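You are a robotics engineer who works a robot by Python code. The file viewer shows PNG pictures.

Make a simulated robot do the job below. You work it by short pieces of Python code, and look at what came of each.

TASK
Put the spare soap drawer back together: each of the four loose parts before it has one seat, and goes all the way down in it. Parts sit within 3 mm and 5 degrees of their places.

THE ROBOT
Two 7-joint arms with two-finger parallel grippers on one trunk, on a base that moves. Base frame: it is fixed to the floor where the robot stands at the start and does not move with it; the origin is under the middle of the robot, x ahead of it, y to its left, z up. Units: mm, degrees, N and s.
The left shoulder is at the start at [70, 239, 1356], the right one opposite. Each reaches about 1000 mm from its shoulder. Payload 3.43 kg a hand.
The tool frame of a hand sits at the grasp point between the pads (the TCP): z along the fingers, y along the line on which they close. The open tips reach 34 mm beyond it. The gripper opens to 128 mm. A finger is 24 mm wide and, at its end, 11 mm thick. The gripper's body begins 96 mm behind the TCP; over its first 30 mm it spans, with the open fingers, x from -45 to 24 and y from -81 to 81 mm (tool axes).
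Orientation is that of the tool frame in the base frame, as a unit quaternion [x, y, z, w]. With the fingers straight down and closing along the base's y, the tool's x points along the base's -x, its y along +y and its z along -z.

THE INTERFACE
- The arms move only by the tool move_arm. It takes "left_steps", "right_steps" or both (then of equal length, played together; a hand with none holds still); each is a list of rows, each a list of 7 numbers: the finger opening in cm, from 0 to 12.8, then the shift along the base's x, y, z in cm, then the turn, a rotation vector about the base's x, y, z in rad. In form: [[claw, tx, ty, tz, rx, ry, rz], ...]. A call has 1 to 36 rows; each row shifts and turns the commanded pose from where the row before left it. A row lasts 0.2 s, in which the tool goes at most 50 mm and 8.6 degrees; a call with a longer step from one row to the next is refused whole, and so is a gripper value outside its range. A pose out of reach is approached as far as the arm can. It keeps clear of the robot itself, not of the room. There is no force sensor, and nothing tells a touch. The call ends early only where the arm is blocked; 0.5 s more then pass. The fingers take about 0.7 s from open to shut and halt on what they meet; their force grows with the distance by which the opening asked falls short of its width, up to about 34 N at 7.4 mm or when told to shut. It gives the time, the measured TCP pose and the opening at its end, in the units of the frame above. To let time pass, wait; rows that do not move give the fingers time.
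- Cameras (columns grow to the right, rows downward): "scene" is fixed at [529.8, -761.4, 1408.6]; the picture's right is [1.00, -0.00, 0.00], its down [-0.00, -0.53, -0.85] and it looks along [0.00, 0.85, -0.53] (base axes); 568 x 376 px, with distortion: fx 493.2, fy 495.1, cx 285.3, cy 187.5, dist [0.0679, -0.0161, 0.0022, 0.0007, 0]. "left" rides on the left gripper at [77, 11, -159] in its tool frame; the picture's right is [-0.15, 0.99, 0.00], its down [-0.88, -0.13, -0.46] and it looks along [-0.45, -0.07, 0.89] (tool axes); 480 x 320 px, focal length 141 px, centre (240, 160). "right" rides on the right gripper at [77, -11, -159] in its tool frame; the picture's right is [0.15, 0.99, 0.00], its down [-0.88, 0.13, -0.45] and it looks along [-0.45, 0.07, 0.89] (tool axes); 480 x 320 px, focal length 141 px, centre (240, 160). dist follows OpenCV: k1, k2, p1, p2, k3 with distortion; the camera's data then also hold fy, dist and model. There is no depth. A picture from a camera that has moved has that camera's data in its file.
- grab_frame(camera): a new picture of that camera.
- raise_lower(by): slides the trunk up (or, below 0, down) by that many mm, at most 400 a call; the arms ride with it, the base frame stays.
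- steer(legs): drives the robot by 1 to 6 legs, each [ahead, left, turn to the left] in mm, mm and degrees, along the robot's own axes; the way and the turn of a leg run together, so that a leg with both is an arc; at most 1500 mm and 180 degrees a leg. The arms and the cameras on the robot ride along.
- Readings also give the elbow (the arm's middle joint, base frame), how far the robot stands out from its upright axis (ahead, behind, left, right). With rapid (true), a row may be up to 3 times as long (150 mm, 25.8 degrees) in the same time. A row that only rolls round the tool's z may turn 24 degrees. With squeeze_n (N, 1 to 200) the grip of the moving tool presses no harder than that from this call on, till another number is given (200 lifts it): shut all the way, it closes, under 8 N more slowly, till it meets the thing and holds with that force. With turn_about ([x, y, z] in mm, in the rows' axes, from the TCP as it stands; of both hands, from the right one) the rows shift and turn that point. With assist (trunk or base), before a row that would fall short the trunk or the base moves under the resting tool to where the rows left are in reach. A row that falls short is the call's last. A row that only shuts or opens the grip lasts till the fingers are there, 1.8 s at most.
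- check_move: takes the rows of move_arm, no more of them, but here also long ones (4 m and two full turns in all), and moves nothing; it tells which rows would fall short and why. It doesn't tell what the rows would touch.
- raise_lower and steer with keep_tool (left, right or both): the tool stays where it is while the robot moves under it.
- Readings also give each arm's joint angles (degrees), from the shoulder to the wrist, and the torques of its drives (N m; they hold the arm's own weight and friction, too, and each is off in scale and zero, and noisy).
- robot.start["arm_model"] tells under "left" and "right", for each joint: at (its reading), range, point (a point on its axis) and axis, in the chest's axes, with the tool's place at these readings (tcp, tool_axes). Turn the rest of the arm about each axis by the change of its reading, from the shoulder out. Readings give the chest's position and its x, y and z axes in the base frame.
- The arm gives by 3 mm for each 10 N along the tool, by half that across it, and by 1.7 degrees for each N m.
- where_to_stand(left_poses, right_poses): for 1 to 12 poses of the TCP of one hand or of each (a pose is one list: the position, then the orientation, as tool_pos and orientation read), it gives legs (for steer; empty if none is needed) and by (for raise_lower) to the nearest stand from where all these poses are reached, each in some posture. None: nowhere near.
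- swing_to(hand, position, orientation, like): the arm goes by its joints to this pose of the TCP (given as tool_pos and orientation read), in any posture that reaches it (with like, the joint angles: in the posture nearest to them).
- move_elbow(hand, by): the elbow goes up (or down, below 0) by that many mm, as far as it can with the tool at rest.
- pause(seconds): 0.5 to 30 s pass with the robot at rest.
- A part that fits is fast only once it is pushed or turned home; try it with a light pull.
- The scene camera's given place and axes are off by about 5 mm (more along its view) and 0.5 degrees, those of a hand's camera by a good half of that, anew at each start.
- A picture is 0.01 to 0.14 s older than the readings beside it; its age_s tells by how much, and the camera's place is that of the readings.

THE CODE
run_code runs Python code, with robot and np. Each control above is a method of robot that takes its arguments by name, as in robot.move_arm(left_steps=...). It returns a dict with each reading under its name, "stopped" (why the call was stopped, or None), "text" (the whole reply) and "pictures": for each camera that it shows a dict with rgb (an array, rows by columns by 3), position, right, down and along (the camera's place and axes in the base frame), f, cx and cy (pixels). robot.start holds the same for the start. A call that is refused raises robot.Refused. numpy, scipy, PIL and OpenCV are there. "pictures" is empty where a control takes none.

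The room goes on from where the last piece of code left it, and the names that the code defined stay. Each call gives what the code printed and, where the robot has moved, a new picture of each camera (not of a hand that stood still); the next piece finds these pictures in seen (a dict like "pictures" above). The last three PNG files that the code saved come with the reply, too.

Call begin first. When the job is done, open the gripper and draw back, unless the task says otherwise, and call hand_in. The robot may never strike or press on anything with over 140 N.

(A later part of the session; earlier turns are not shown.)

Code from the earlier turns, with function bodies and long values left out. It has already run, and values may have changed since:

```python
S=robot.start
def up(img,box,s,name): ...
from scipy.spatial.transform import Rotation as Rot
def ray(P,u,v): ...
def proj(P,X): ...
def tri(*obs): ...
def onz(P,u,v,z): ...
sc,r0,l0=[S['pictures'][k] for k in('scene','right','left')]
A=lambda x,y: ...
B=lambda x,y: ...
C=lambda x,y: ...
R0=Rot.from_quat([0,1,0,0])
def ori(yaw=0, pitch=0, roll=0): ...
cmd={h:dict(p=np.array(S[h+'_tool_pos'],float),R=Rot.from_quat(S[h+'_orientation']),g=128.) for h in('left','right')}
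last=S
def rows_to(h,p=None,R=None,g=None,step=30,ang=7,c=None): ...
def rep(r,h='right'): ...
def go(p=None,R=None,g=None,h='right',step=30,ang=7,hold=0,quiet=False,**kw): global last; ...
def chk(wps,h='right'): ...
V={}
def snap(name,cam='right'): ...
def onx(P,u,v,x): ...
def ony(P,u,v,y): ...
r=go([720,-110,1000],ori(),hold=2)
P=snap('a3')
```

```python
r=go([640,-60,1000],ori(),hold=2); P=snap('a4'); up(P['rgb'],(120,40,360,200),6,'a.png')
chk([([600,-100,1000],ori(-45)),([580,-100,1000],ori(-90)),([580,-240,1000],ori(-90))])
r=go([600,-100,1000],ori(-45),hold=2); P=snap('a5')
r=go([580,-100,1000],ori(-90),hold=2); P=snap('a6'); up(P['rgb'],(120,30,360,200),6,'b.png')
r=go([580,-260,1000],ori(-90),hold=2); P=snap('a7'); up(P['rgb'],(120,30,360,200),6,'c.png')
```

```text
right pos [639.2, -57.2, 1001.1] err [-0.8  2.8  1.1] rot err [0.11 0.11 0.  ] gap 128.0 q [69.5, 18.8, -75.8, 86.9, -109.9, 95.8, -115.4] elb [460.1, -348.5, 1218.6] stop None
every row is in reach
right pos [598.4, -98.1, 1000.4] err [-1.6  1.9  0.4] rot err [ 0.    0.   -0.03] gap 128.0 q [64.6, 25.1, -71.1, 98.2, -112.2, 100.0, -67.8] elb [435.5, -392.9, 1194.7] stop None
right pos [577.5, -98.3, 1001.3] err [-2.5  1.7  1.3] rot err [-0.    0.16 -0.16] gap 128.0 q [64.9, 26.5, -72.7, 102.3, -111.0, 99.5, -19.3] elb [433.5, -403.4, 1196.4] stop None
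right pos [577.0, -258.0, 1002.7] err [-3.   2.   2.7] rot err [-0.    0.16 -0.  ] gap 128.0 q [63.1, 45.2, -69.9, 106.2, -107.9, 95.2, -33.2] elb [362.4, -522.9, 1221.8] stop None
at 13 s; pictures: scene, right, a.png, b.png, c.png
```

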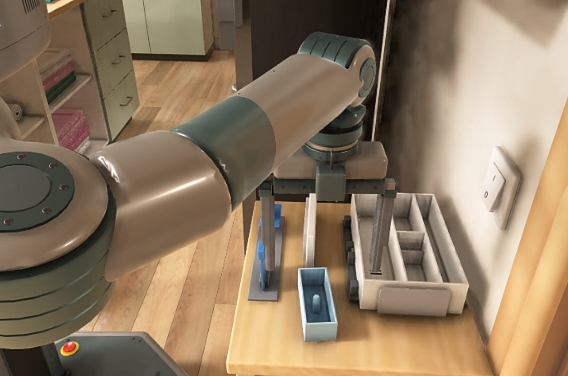

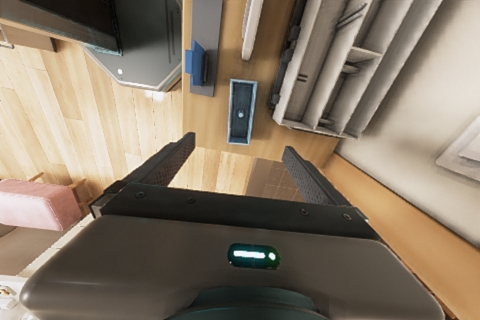

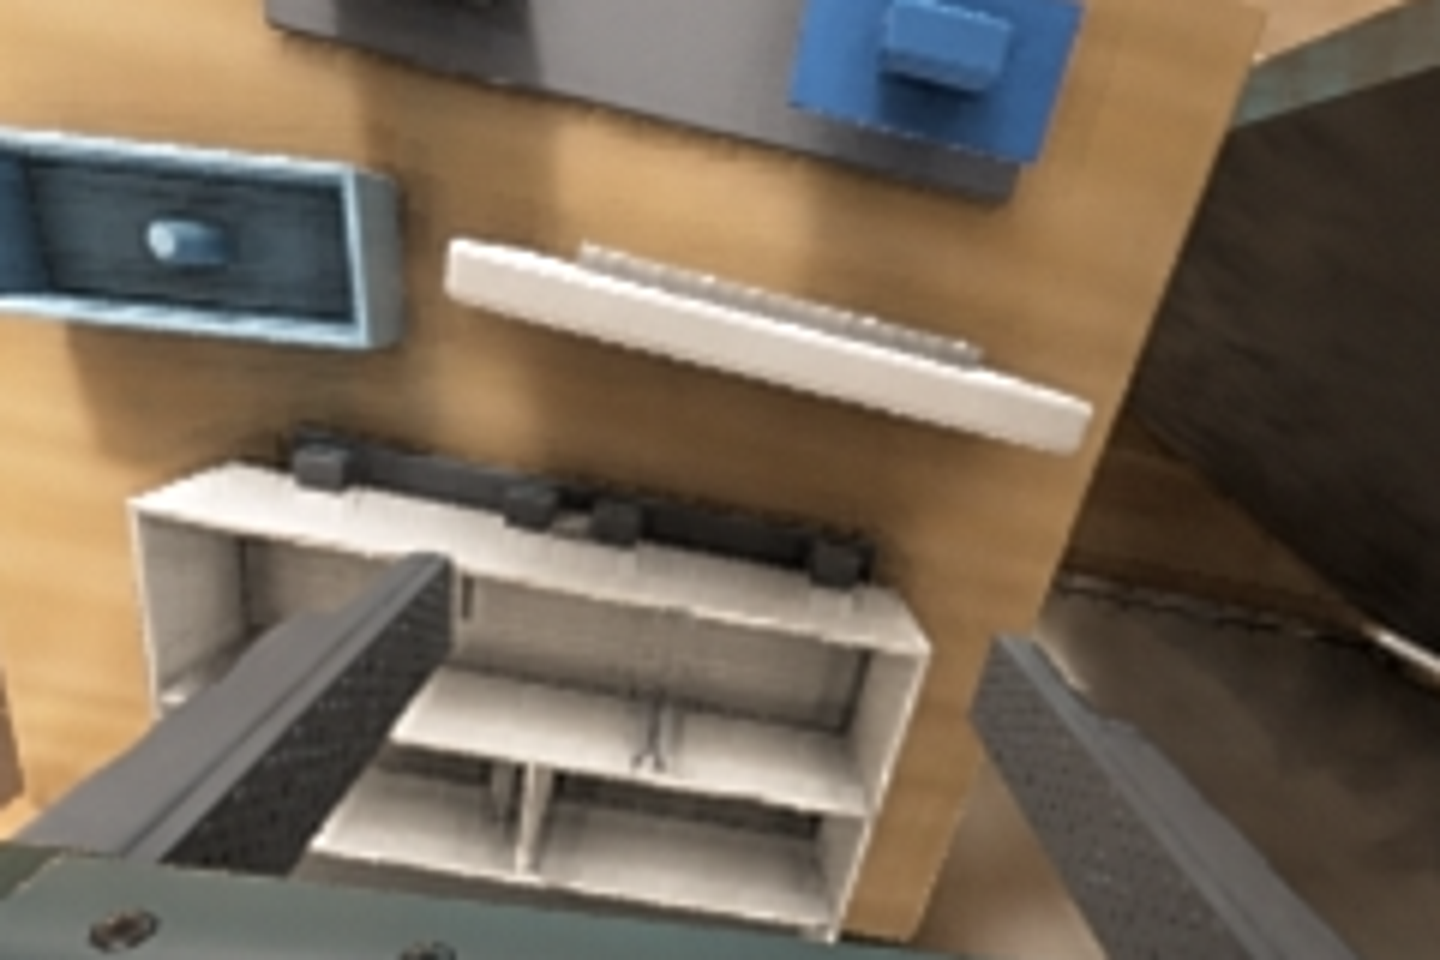

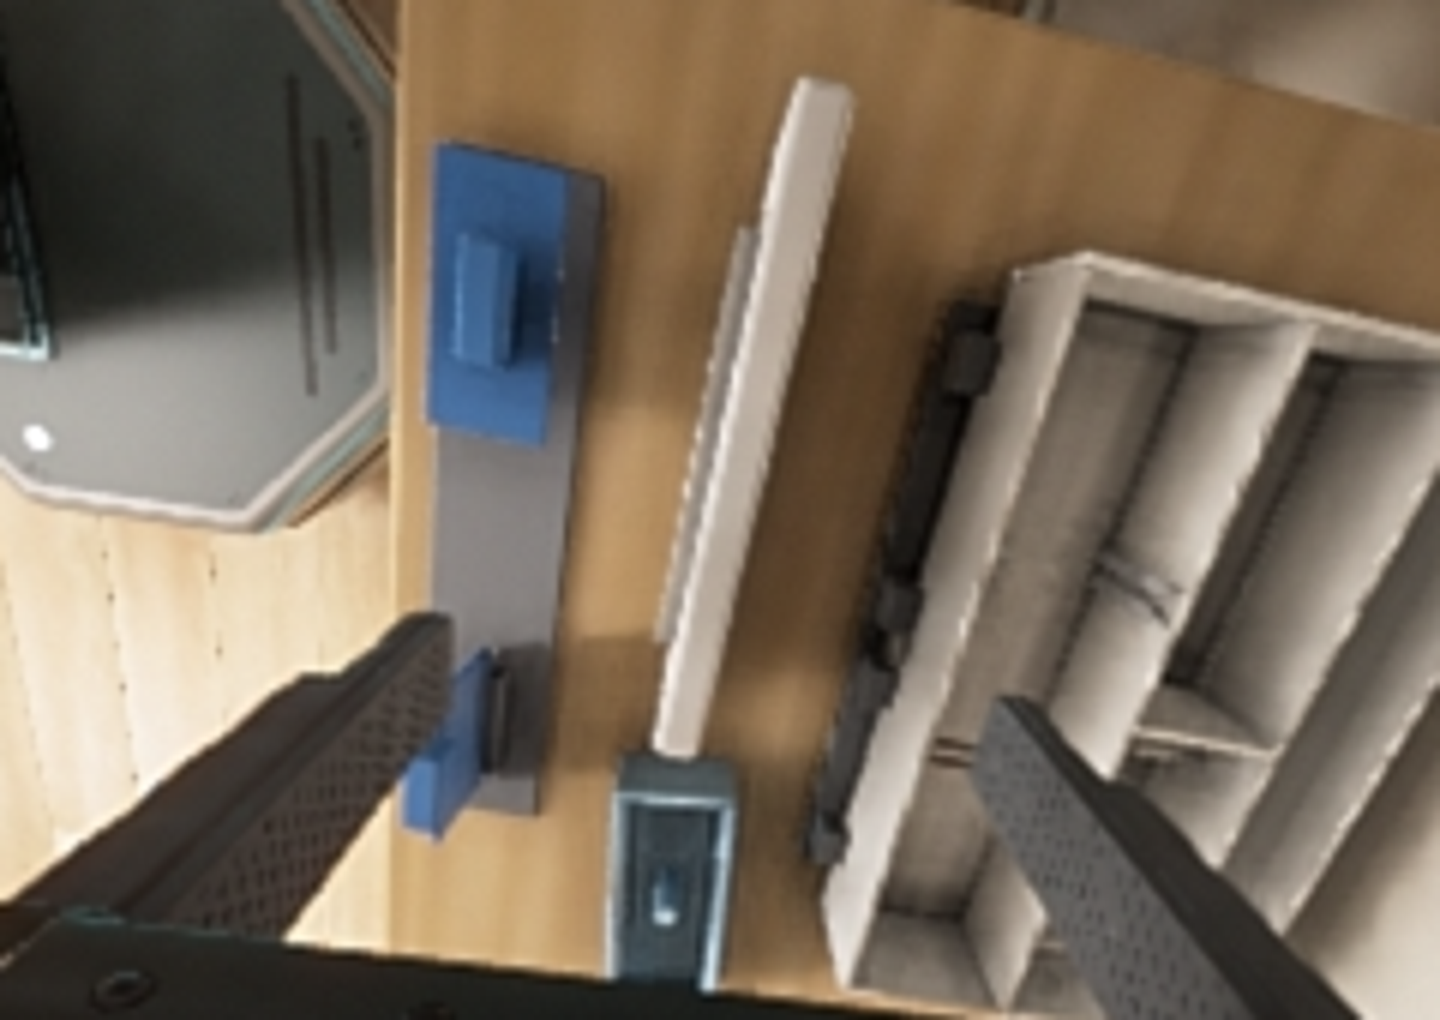

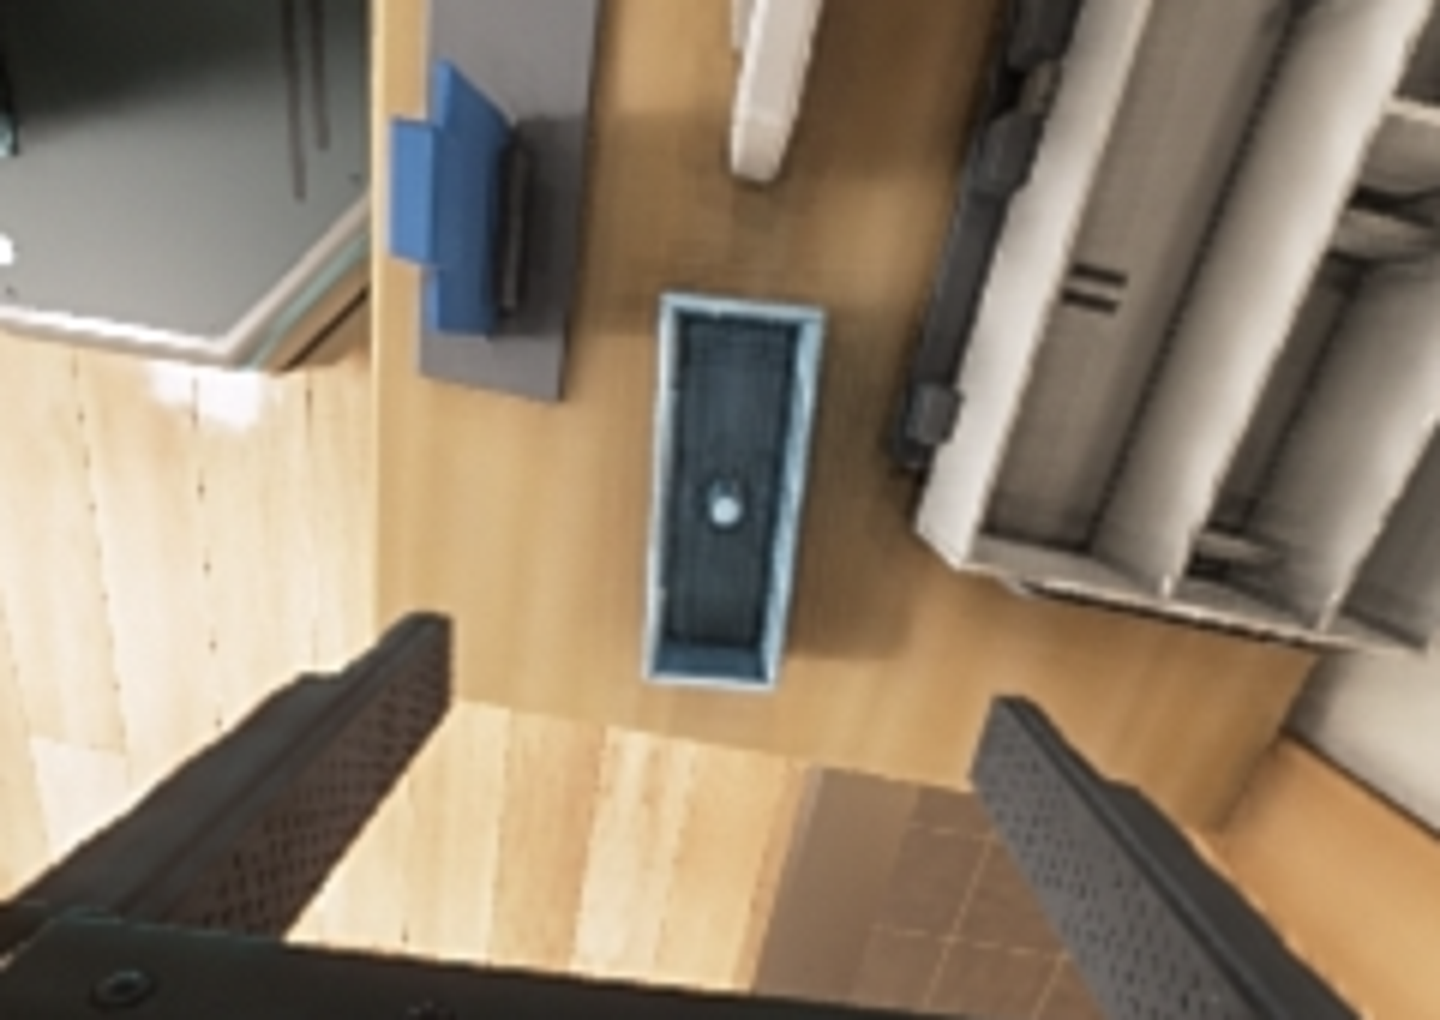

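```python
chk([([580,-200,1000],ori(-135)),([560,-120,1000],ori(-180)),([560,-150,1000],ori(-225)),([580,-200,1000],ori(-270)),([690,-230,1000],ori(-270))])
r=go([580,-200,1000],ori(-135),hold=2); P=snap('a8')
r=go([560,-120,1000],ori(-180),hold=2); P=snap('a9'); up(P['rgb'],(100,30,380,200),5,'a.png')
r=go([560,-150,1000],ori(-225),hold=2); P=snap('a10')
r=go([580,-180,1000],ori(-270),hold=2); P=snap('a11'); up(P['rgb'],(120,30,360,200),6,'b.png')
r=go([690,-200,1000],ori(-270),hold=2); P=snap('a12'); up(P['rgb'],(120,30,360,200),6,'c.png')
```

```text
every row is in reach
right pos [578.2, -199.6, 1002.2] err [-1.8  0.4  2.2] rot err [ 0.17  0.19 -0.08] gap 128.0 q [60.7, 37.5, -66.3, 105.8, -111.0, 100.2, 16.7] elb [390.3, -476.0, 1190.5] stop None
right pos [559.9, -118.5, 1001.6] err [-0.1  1.5  1.6] rot err [ 0.23  0.11 -0.11] gap 128.0 q [62.1, 29.4, -70.1, 107.0, -111.8, 101.4, 71.2] elb [418.0, -422.0, 1186.5] stop None
right pos [557.4, -147.9, 1001.8] err [-2.6  2.1  1.8] rot err [ 0.02 -0.26 -0.03] gap 128.0 q [63.4, 33.5, -71.6, 108.6, -110.4, 99.3, 114.9] elb [410.0, -451.9, 1198.7] stop None
right pos [578.6, -178.9, 1001.6] err [-1.4  1.1  1.6] rot err [ 0.32  0.16 -0.08] gap 128.0 q [59.9, 34.8, -65.0, 105.2, -112.2, 101.9, 152.6] elb [397.8, -457.1, 1181.6] stop None
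right pos [689.0, -199.3, 1003.0] err [-1.   0.7  3. ] rot err [ 0.32  0.16 -0.  ] gap 128.0 q [65.5, 28.8, -65.1, 81.3, -113.0, 98.2, 136.0] elb [430.5, -420.1, 1206.8] stop None
at 22 s; pictures: scene, right, a.png, b.png, c.png
```

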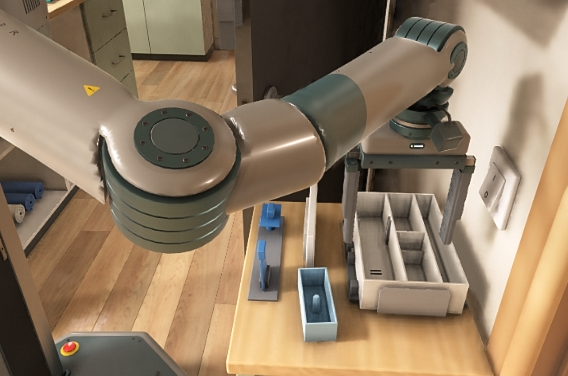

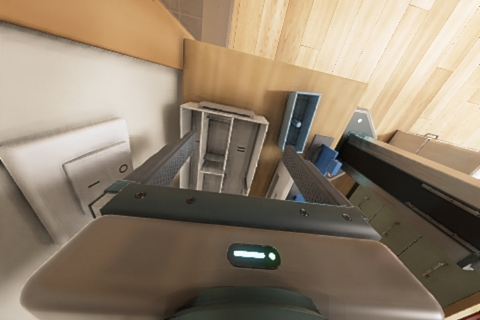

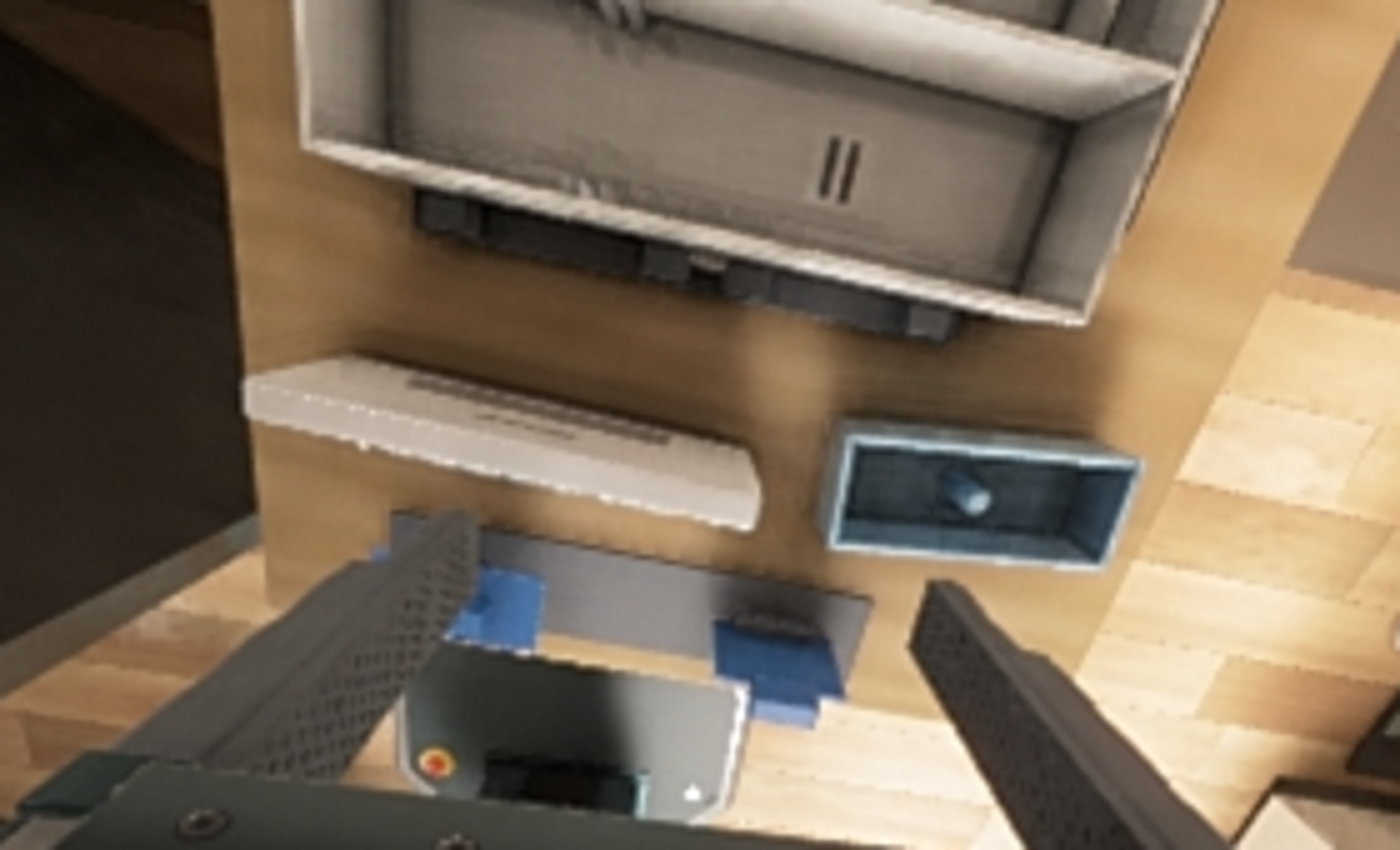

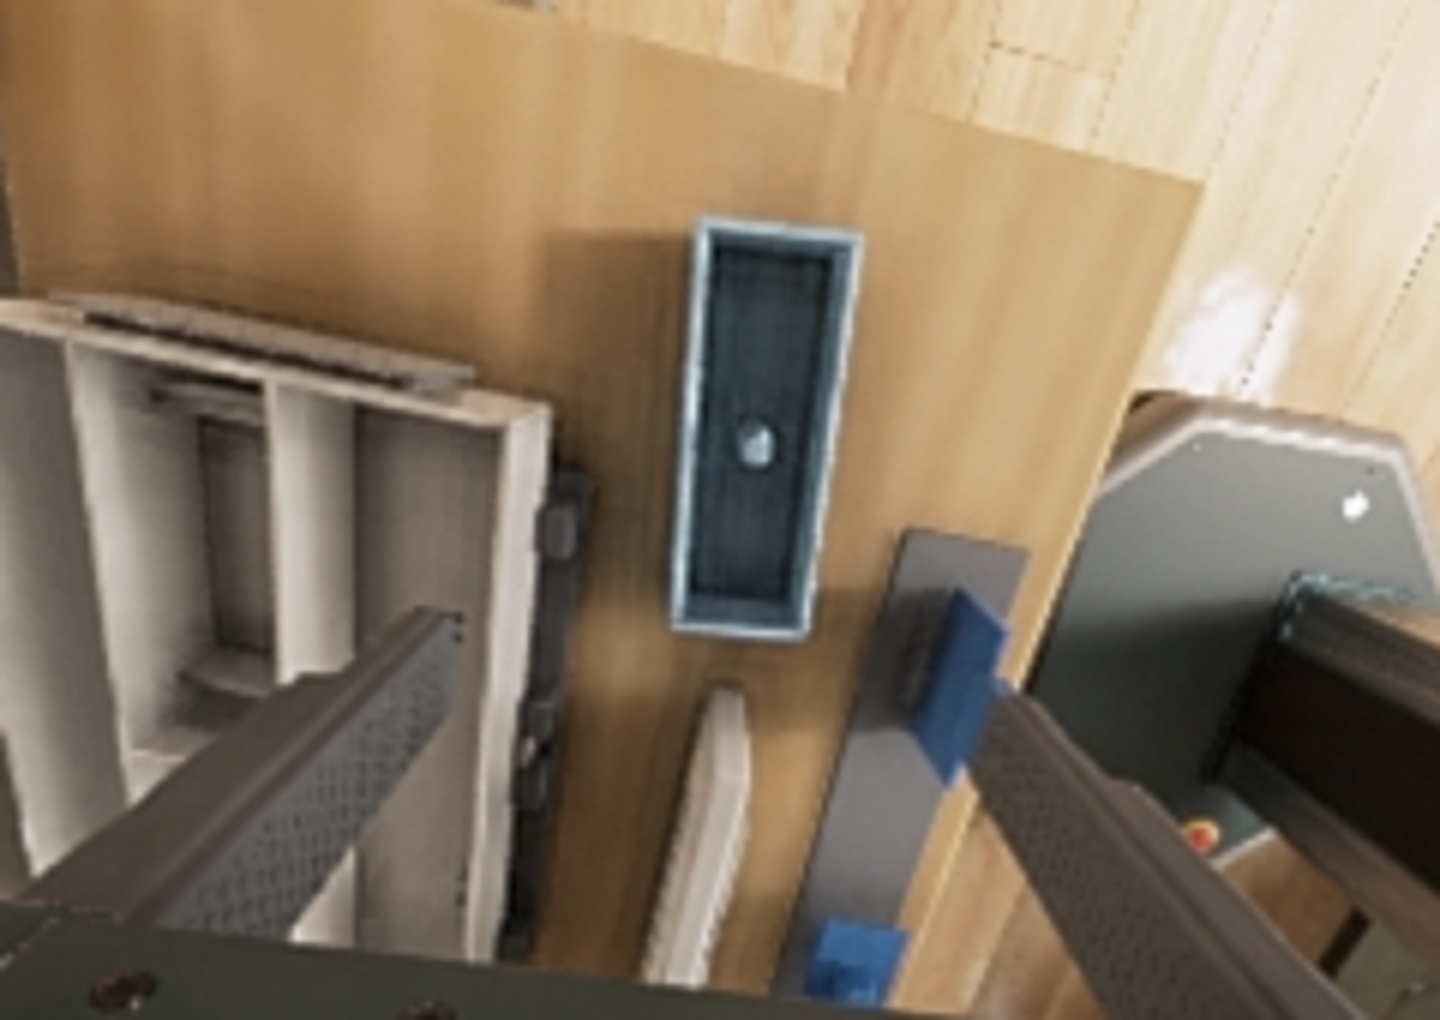

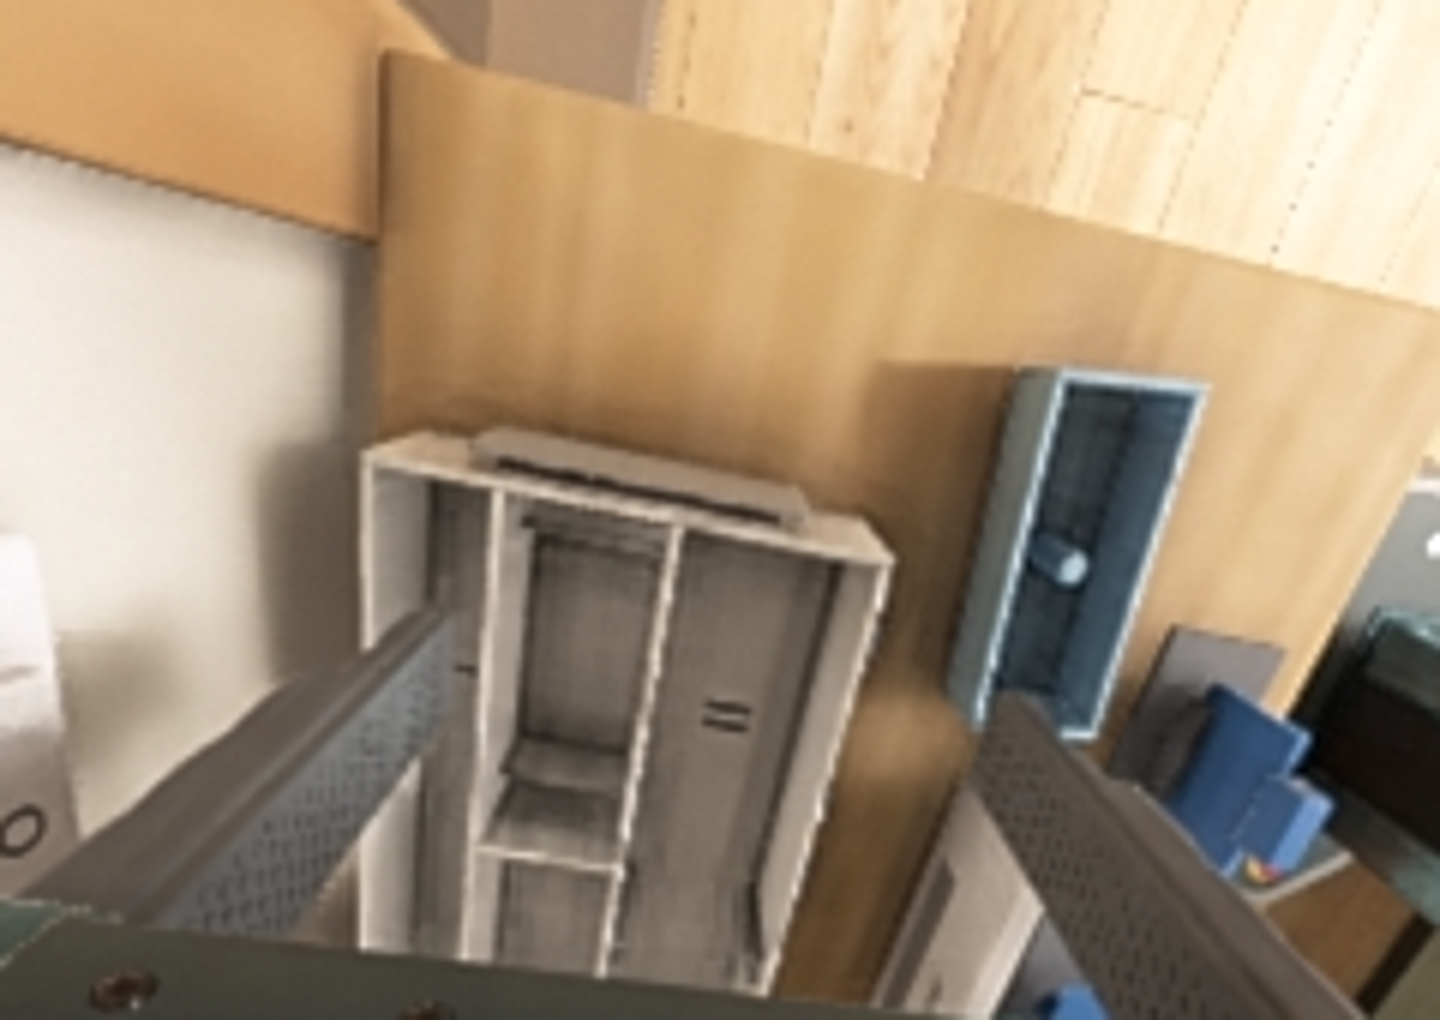

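```python
from scipy.optimize import least_squares
crop={'a1':(140,70,6),'a2':(140,70,6),'a3':(120,60,6),'a4':(120,40,6),'a6':(120,30,6),'a7':(120,30,6),'a9':(100,30,5),'a11':(120,30,6),'a12':(120,30,6)}
O={
'a1':dict(Cnl=(473,302),Cfl=(768,325),Cfr=(750,436),Cnr=(468,413),peg=(614,366),Mnl=(716,86),Mnr=(688,210),Knl=(1110,187),Kfl=(1283,229),Kfr=(1233,320),Knr=(1073,289),Tfl=(1388,192)),
'a2':dict(Dnl=(410,230),Dfl=(1175,388),Dnr=(376,657),Cnr=(243,42),Cfr=(637,86),II=(647,346),J1=(753,507),J2=(725,626)),
'a3':dict(Dnl=(284,90),Dfl=(1182,286),Dfr=(995,727),II=(611,266),J1=(713,425),J2=(689,573)),
'a4':dict(Dnl=(130,500),Dfl=(932,647),Cfl=(355,168),Cfr=(367,349),peg=(163,241),Mfr=(1008,198),Knr=(790,103),Kfr=(1033,163),Tfl=(1268,8)),
'a6':dict(Dfl=(1085,252),Cfl=(612,792),Cfr=(733,797),peg=(665,915),Mfr=(604,178),Kfl=(437,143),Kfr=(568,168),Knr=(543,443),Knl=(428,422)),
'a7':dict(Dnl=(962,568),Cfl=(660,293),Cfr=(825,307),Cnl=(643,684),Cnr=(776,691),peg=(724,510),Mnl=(418,372),Mnr=(560,400)),
'a9':dict(Dfl=(300,150),Dnl=(1088,326),Cfr=(845,432),Cnr=(1143,459),Cnl=(1106,570),Cfl=(828,551),peg=(977,501),Mnr=(873,598),Mfr=(391,511),II=(839,170)),
'a11':dict(Cnr=(698,217),Cnl=(865,232),Cfl=(809,641),Cfr=(670,632),peg=(758,452),Mnl=(1030,549),Mnr=(906,529)),
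'a12':dict(Dnl=(896,556),Dnr=(363,452),Cnr=(1058,367),Cnl=(1211,383),Cfl=(1094,741),peg=(1071,569),Mnl=(1285,647),Mnr=(1174,625),II=(727,716),J1=(621,868),J2=(474,848)),
}
def px(v,xy):
    x0,y0,s=crop[v];return np.array([x0+xy[0]/s-.5,y0+xy[1]/s-.5])
def corr(P,he):
    Rc=np.c_[P['right'],P['down'],P['along']]
    U,_,Vt=np.linalg.svd(Rc);Rc=U@Vt
    Q=dict(P);Q['position']=P['position']+Rc@he[:3]
    R2=Rc@Rot.from_rotvec(np.radians(he[3:6])).as_matrix()
    Q['right'],Q['down'],Q['along']=R2.T
    if len(he)>6:Q['f']=P['f']*(1+he[6]/100)
    return Q
names=sorted({n for o in O.values() for n in o})
X0=np.array([tri(*[(V[v],*px(v,o[n])) for v,o in O.items() if n in o])[0] for n in names])
def res(x):
    he=x[:7];X=x[7:].reshape(-1,3);out=[]
    for v,o in O.items():
        Q=corr(V[v],he)
        for n,xy in o.items(): out+=list(proj(Q,X[names.index(n)])[0]-px(v,xy))
    return np.r_[out,he[:3]/3*.3,he[3:6]/.4*.3,he[6]/.3*.3]
s=least_squares(res,np.r_[np.zeros(7),X0.ravel()],loss='soft_l1',f_scale=.5)
HE=s.x[:7];print(HE.round(2),np.sqrt(np.mean(s.fun**2)),np.abs(s.fun).max())
PT=dict(zip(names,s.x[7:].reshape(-1,3)))
for n in names:print(n,PT[n].round(1))
i=0
for v,o in O.items():
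    e=s.fun[i:i+2*len(o)].reshape(-1,2);i+=2*len(o);print(v,e.mean(0).round(2),e.std(0).round(2))
for v in V: P=V[v];print(v,P['tR'].inv().apply(P['position']-P['tp']).round(1),P['age_s'])
```

```text
[-1.1   2.11  0.63  0.05  0.26  0.33  0.1 ] 0.39452310126016527 1.1350145395699656
Cfl [ 548.5 -170.4  885.9]
Cfr [ 594.5 -167.4  885.3]
Cnl [ 555.4 -285.8  888. ]
Cnr [ 600.8 -283.2  884.8]
Dfl [654.   12.1 914.5]
Dfr [822.5  18.7 886.7]
Dnl [ 642.  -228.   913.4]
Dnr [ 793.5 -233.7  909.1]
II [ 678.2 -148.8  858.4]
J1 [ 711.3 -109.6  913.3]
J2 [ 760.8 -109.7  911.8]
Kfl [486.   15.  883.2]
Kfr [520.5  14.6 880.1]
Knl [481.7 -54.7 880.6]
Knr [517.6 -55.5 884. ]
Mfr [526.1  18.6 848.6]
Mnl [ 469.  -203.8  849.4]
Mnr [ 515.3 -205.5  848.9]
Tfl [467.1  83.  841.2]
peg [ 574.4 -226.8  880.6]
a1 [-0.07 -0.16] [0.24 0.19]
a2 [-0.26 -0.21] [0.44 0.34]
a3 [-0.35 -0.  ] [0.39 0.2 ]
a4 [0.19 0.12] [0.34 0.3 ]
a6 [0.33 0.02] [0.27 0.22]
a7 [ 0.29 -0.41] [0.39 0.26]
a9 [0.06 0.69] [0.49 0.31]
a11 [-0.06 -0.13] [0.19 0.22]
a12 [-0.25  0.09] [0.3  0.17]
a1 [  76.4   -9.5 -157.6] 0.041
a2 [  77.6  -10.2 -157. ] 0.048
a3 [  77.7  -10.1 -159. ] 0.03
a4 [  77.4  -10.8 -158.7] 0.028
a5 [  77.7   -9.9 -160.8] 0.042
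a6 [  77.8  -10.9 -159.5] 0.039
a7 [  76.3  -11.1 -157.8] 0.02
a8 [  77.5  -12.8 -159. ] 0.051
a9 [  77.4  -12.7 -159.5] 0.031
a10 [  78.2  -12.6 -158.7] 0.029
a11 [  76.5  -12.  -158.6] 0.043
a12 [  76.4  -10.4 -158.5] 0.024
at 22 s; pictures: none, as the robot has not moved
```

```python
CM={'a1':[560,-240,1060],'a2':[680,-170,1010],'a3':[720,-110,1000],'a4':[640,-60,1000],'a5':[600,-100,1000],'a6':[580,-100,1000],'a7':[580,-260,1000],'a8':[580,-200,1000],'a9':[560,-120,1000],'a10':[560,-150,1000],'a11':[580,-180,1000],'a12':[690,-200,1000]}
for v in CM:
    P=V[v];t=P['position']-P['tR'].apply([77,-11,-159])
    Rc=P['tR'].inv().as_matrix()@np.c_[P['right'],P['down'],P['along']]
    print(v,(t-CM[v]).round(1),(P['tp']-CM[v]).round(1),Rc[:,2].round(4),Rc[:,0].round(4))
for i in range(3):
    r=robot.pause(seconds=0.5);P=robot.grab_frame(camera='right')['pictures']['right'];print(r['right_tool_pos'],r['right_orientation'],P['position'],r['chest position'],r['right_joint torques'])
```

```text
a1 [-1.3  4.2  1.1] [-1.9  2.7  2.5] [-0.4515  0.0672  0.8897] [1.481e-01 9.890e-01 5.000e-04]
a2 [-2.3  3.7  1.2] [-1.7  2.9  3.2] [-0.4526  0.0666  0.8892] [1.472e-01 9.891e-01 9.000e-04]
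a3 [-1.1  4.1  2.9] [-0.4  3.2  2.9] [-0.4508  0.0673  0.8901] [ 0.1452  0.9894 -0.0013]
a4 [-1.2  3.   0.8] [-0.8  2.8  1.1] [-0.4516  0.065   0.8899] [0.1448 0.9894 0.0011]
a5 [-1.3  3.2  2.2] [-1.6  1.9  0.4] [-0.4507  0.0682  0.89  ] [ 0.1478  0.9891 -0.0011]
a6 [-2.4  2.5  1.8] [-2.5  1.7  1.3] [-0.4501  0.0679  0.8903] [ 1.478e-01  9.890e-01 -7.000e-04]
a7 [-3.1  1.3  1.5] [-3.   2.   2.7] [-0.4479  0.0675  0.8915] [ 0.1465  0.9892 -0.0013]
a8 [-2.7  2.   2.2] [-1.8  0.4  2.2] [-0.4501  0.0657  0.8906] [1.448e-01 9.894e-01 2.000e-04]
a9 [0.3 3.2 2.1] [-0.1  1.5  1.6] [-0.4509  0.0662  0.8901] [0.1474 0.9891 0.0011]
a10 [-0.6  2.3  1.5] [-2.6  2.1  1.8] [-0.4507  0.0684  0.8901] [ 0.1476  0.9891 -0.0013]
a11 [-0.4  1.6  1.2] [-1.4  1.1  1.6] [-0.4515  0.0671  0.8898] [ 1.464e-01  9.892e-01 -2.000e-04]
a12 [-1.6  1.3  2.5] [-1.   0.7  3. ] [-0.4485  0.068   0.8911] [ 1.493e-01  9.888e-01 -3.000e-04]
[689.3, -199.0, 1002.9] [0.707, -0.707, -0.003, -0.001] [ 699.9 -276.3 1160.9] [5.4, -1.2, 1355.8] [26.97, 3.28, 8.97, 3.16, 0.04, -0.11, 0.15]
[689.2, -199.1, 1002.8] [0.707, -0.707, -0.003, -0.001] [ 699.9 -276.4 1160.8] [5.4, -1.2, 1355.8] [27.46, 2.66, 8.95, 2.92, 0.06, -0.11, 0.13]
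[689.2, -199.1, 1002.8] [0.707, -0.707, -0.003, -0.001] [ 699.8 -276.4 1160.8] [5.3, -1.2, 1355.8] [27.65, 2.55, 8.94, 2.94, 0.05, -0.1, 0.13]
at 24 s; pictures: scene
```

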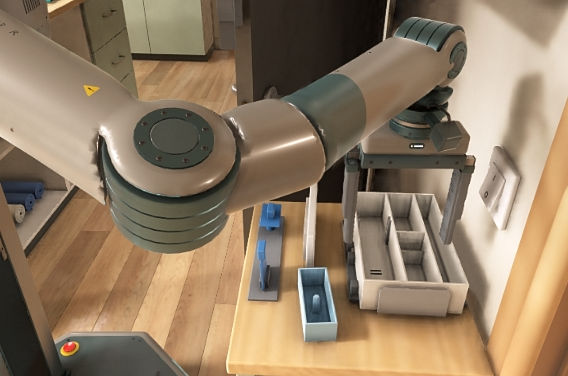

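```python
def snap(name,cam='right'):
    r=robot.grab_frame(camera=cam);P=dict(r['pictures'][cam])
    if cam!='scene':
        P['tp']=np.array(last[cam+'_tool_pos'],float);P['tR']=Rot.from_quat(last[cam+'_orientation']);P['cp']=cmd[cam]['p'].copy();P['cR']=cmd[cam]['R'];P['gap']=last[cam+'_finger_gap'];P['hand']=cam
    V[name]=P;return P
for v,yw in zip(CM,[0,0,0,0,-45,-90,-90,-135,-180,-225,-270,-270]):
    V[v]['cp']=np.array(CM[v],float);V[v]['cR']=ori(yw);V[v]['gap']=128;V[v]['hand']='right'
print('switch O',tri((corr(V['a12'],HE),120+22/6,30+830/6),(sc,486,194)))
print('switch plate corner',tri((corr(V['a12'],HE),120+25/6,30+535/6),(sc,503,229)))
chk([([680,-170,1000],ori(-270,30)),([680,-150,980],ori(-270,55))])
```

```text
switch O (array([ 803.5, -187.3, 1041.7]), [1.8, 1.8])
switch plate corner (array([ 816.5, -227.5, 1011.9]), [3.1, 3.1])
every row is in reach
at 24 s; pictures: scene
```

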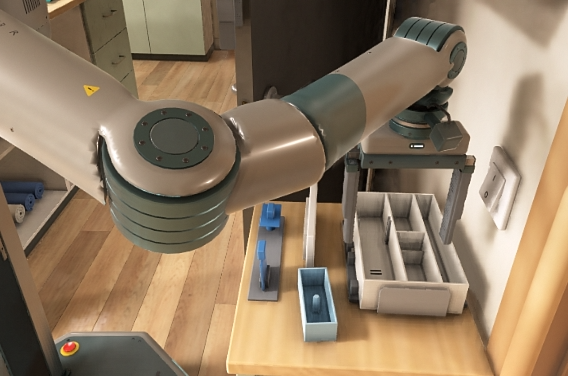

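```python
r=go([675,-170,1000],ori(-270,25),hold=2); P=snap('b1'); up(P['rgb'],(110,0,350,170),6,'a.png')
r=go([675,-150,975],ori(-270,45),hold=2); P=snap('b2'); up(P['rgb'],(110,0,350,170),6,'b.png')
r=go([675,-170,965],ori(-270,58),hold=2); P=snap('b3'); up(P['rgb'],(80,0,360,180),5,'c.png')
```

```text
right pos [672.3, -170.1, 1002.2] err [-2.7 -0.1  2.2] rot err [-0.01 -0.02  0.08] gap 128.0 q [56.8, 33.5, -53.9, 84.1, -100.2, 85.5, 129.9] elb [390.9, -453.1, 1169.6] stop None
right pos [672.6, -148.5, 977.5] err [-2.4  1.5  2.5] rot err [ 0.3  -0.16 -0.24] gap 128.0 q [47.5, 33.1, -45.6, 78.6, -88.1, 75.5, 116.5] elb [359.7, -452.1, 1120.4] stop None
right pos [673.1, -168.0, 966.9] err [-1.9  2.   1.9] rot err [ 0.09  0.05 -0.25] gap 128.0 q [42.8, 32.6, -39.2, 70.4, -76.6, 75.6, 102.7] elb [341.9, -450.5, 1096.7] stop None
at 28 s; pictures: scene, right, a.png, b.png, c.png
```

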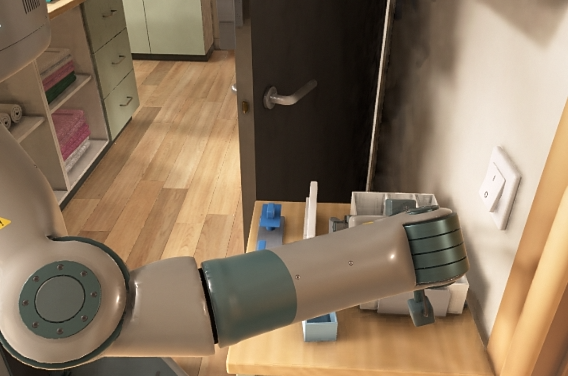

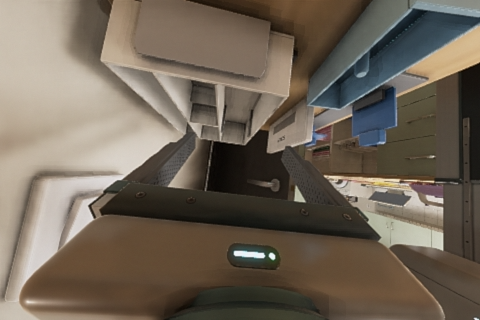

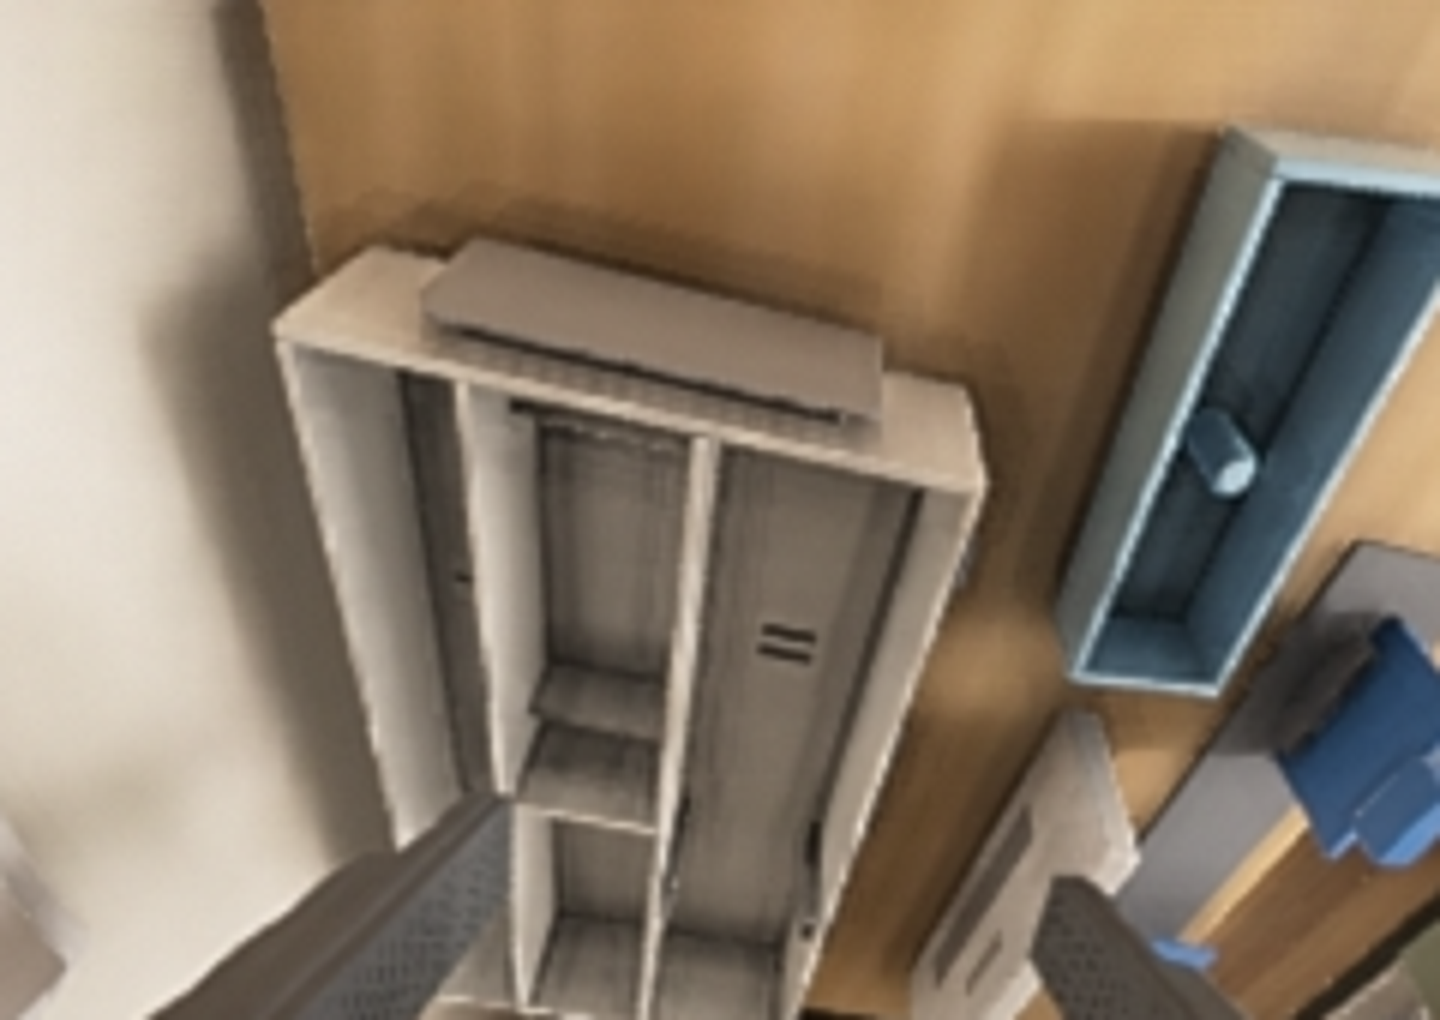

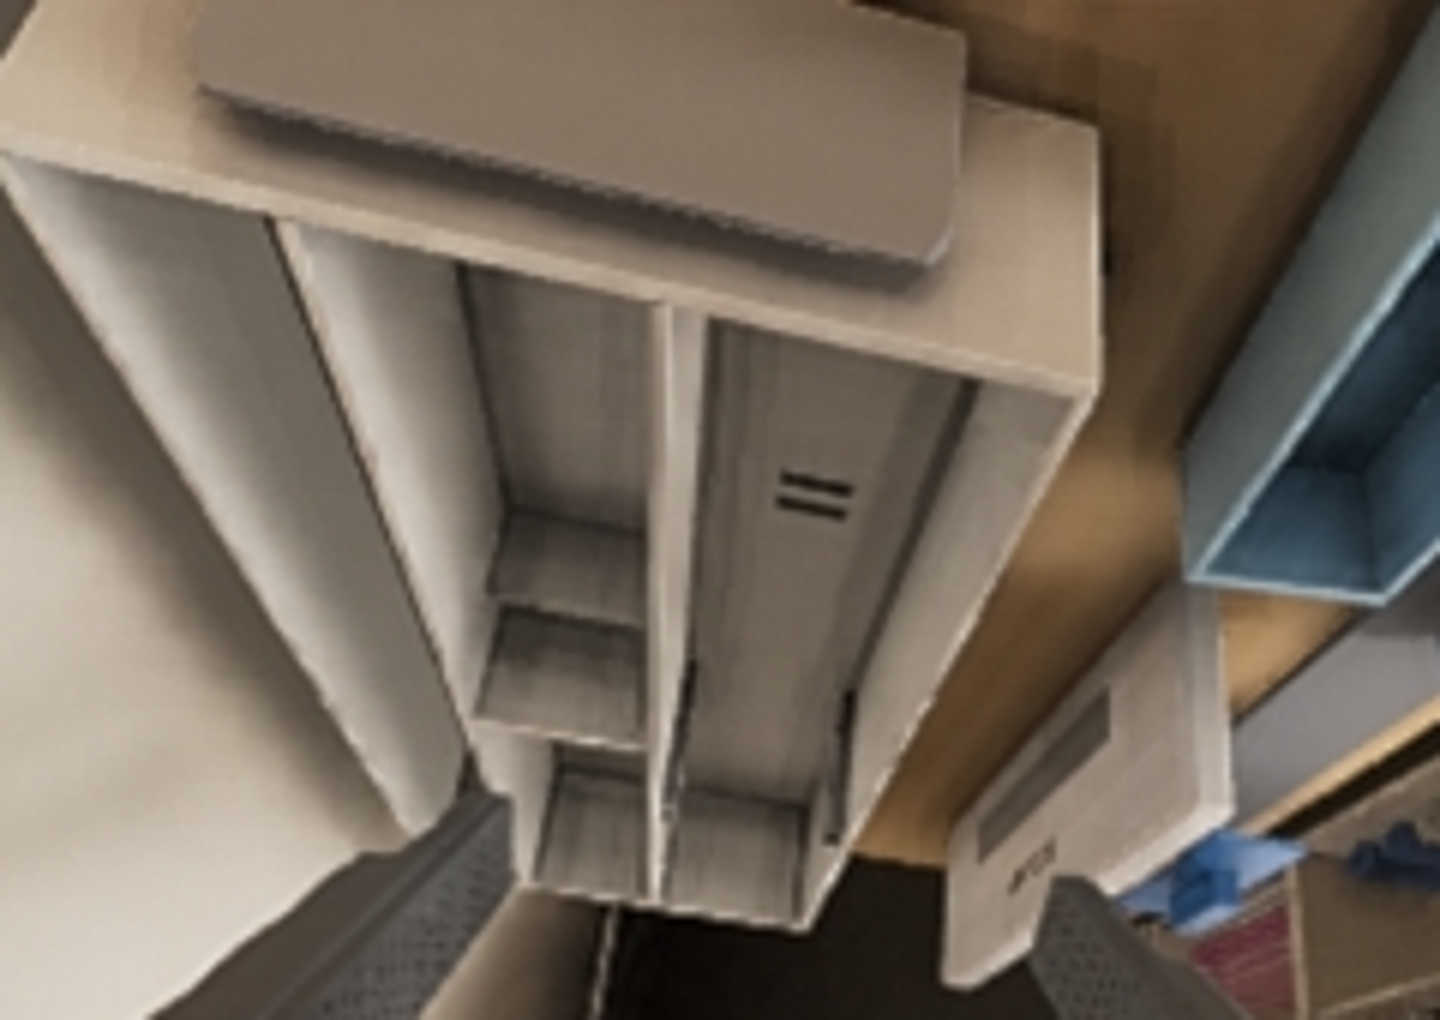

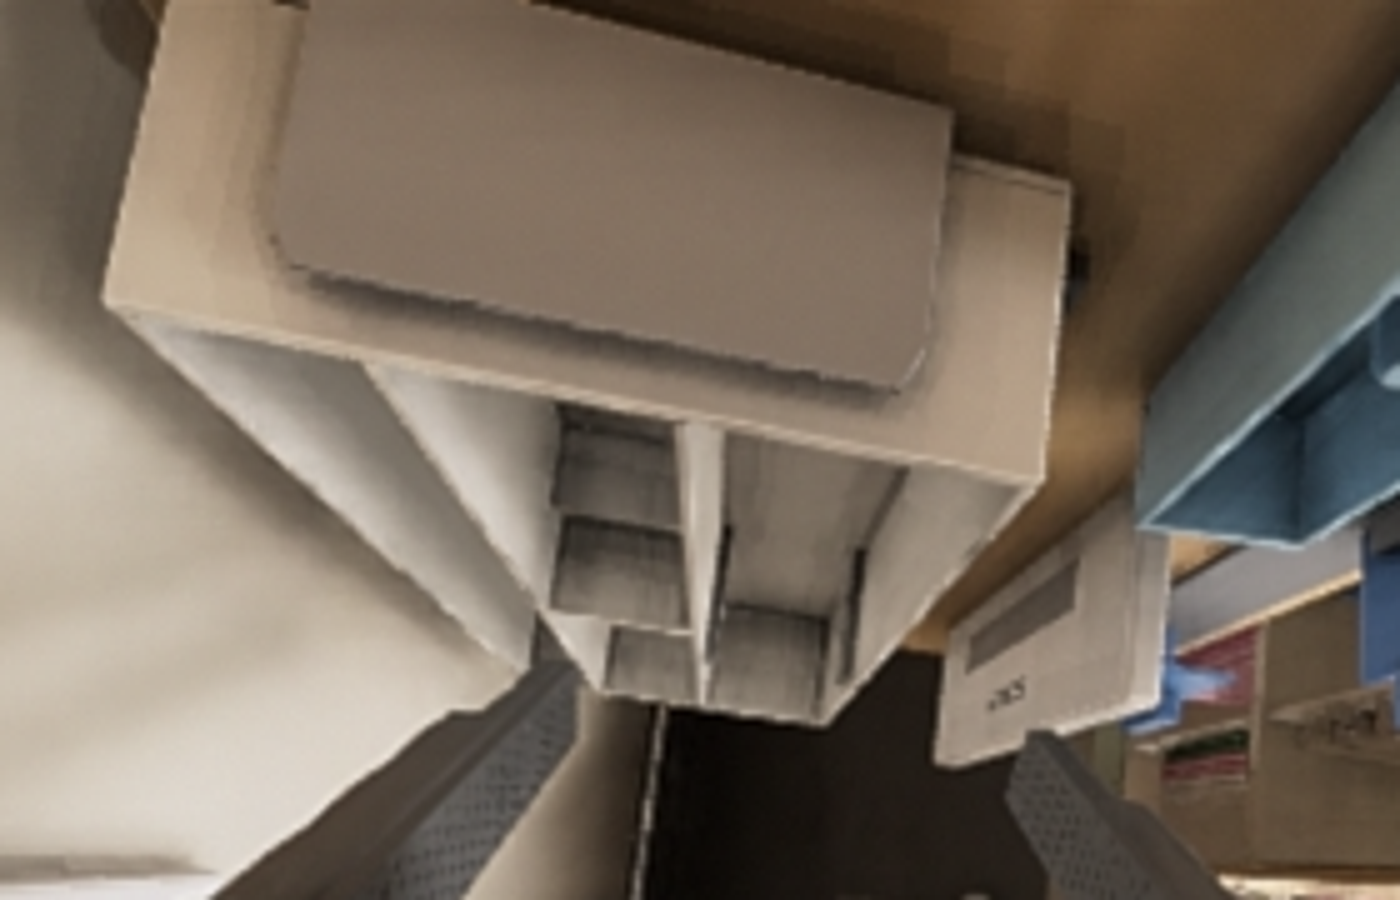

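```python
r=go([660,-170,1020],ori(-270,0))
r=go([600,-170,1020],ori(-180,0),ang=8.5,quiet=True)
r=go([600,-200,1020],ori(-90,0),ang=8.5,quiet=True)
r=go([620,-225,1020],ori(0,0),ang=8.5)
chk([([700,-225,990],ori(0,30)),([730,-225,965],ori(0,55))])
r=go([715,-225,985],ori(0,20),hold=2); P=snap('b4'); up(P['rgb'],(130,0,370,170),6,'a.png')
r=go([730,-222,965],ori(0,50),hold=2); P=snap('b5'); up(P['rgb'],(130,0,370,170),6,'b.png')
```

```text
right pos [658.3, -167.2, 1021.7] err [-1.7  2.8  1.7] rot err [ 0.24 -0.24 -0.16] gap 128.0 q [66.2, 28.8, -66.2, 89.3, -111.6, 100.4, 144.3] elb [433.1, -419.6, 1209.2] stop None
right pos [616.8, -223.0, 1023.1] err [-3.2  2.   3.1] rot err [0.11 0.11 0.  ] gap 128.0 q [77.9, 40.3, -86.6, 98.9, -99.9, 87.0, -121.4] elb [409.7, -491.8, 1282.5] stop None
right hand would fall short: row 4 (row 4: joint 5 at its end (1 is at the shoulder); short by 8.0 mm and 5.0 degrees; another posture of the arm reaches the last pose; with assist the robot looks for a place from which the rows are in reach)
right pos [711.6, -223.0, 986.4] err [-3.4  2.   1.4] rot err [0.11 0.3  0.02] gap 128.0 q [74.1, 38.4, -87.8, 93.6, -120.1, 72.4, -120.5] elb [413.2, -479.0, 1258.5] stop None
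right pos [727.0, -219.3, 968.2] err [-3.   2.7  3.2] rot err [ 0.25  0.05 -0.26] gap 128.0 q [79.1, 39.5, -112.3, 104.0, -164.0, 58.9, -80.6] elb [411.8, -487.5, 1275.4] stop None
at 42 s; pictures: scene, right, a.png, b.png
```

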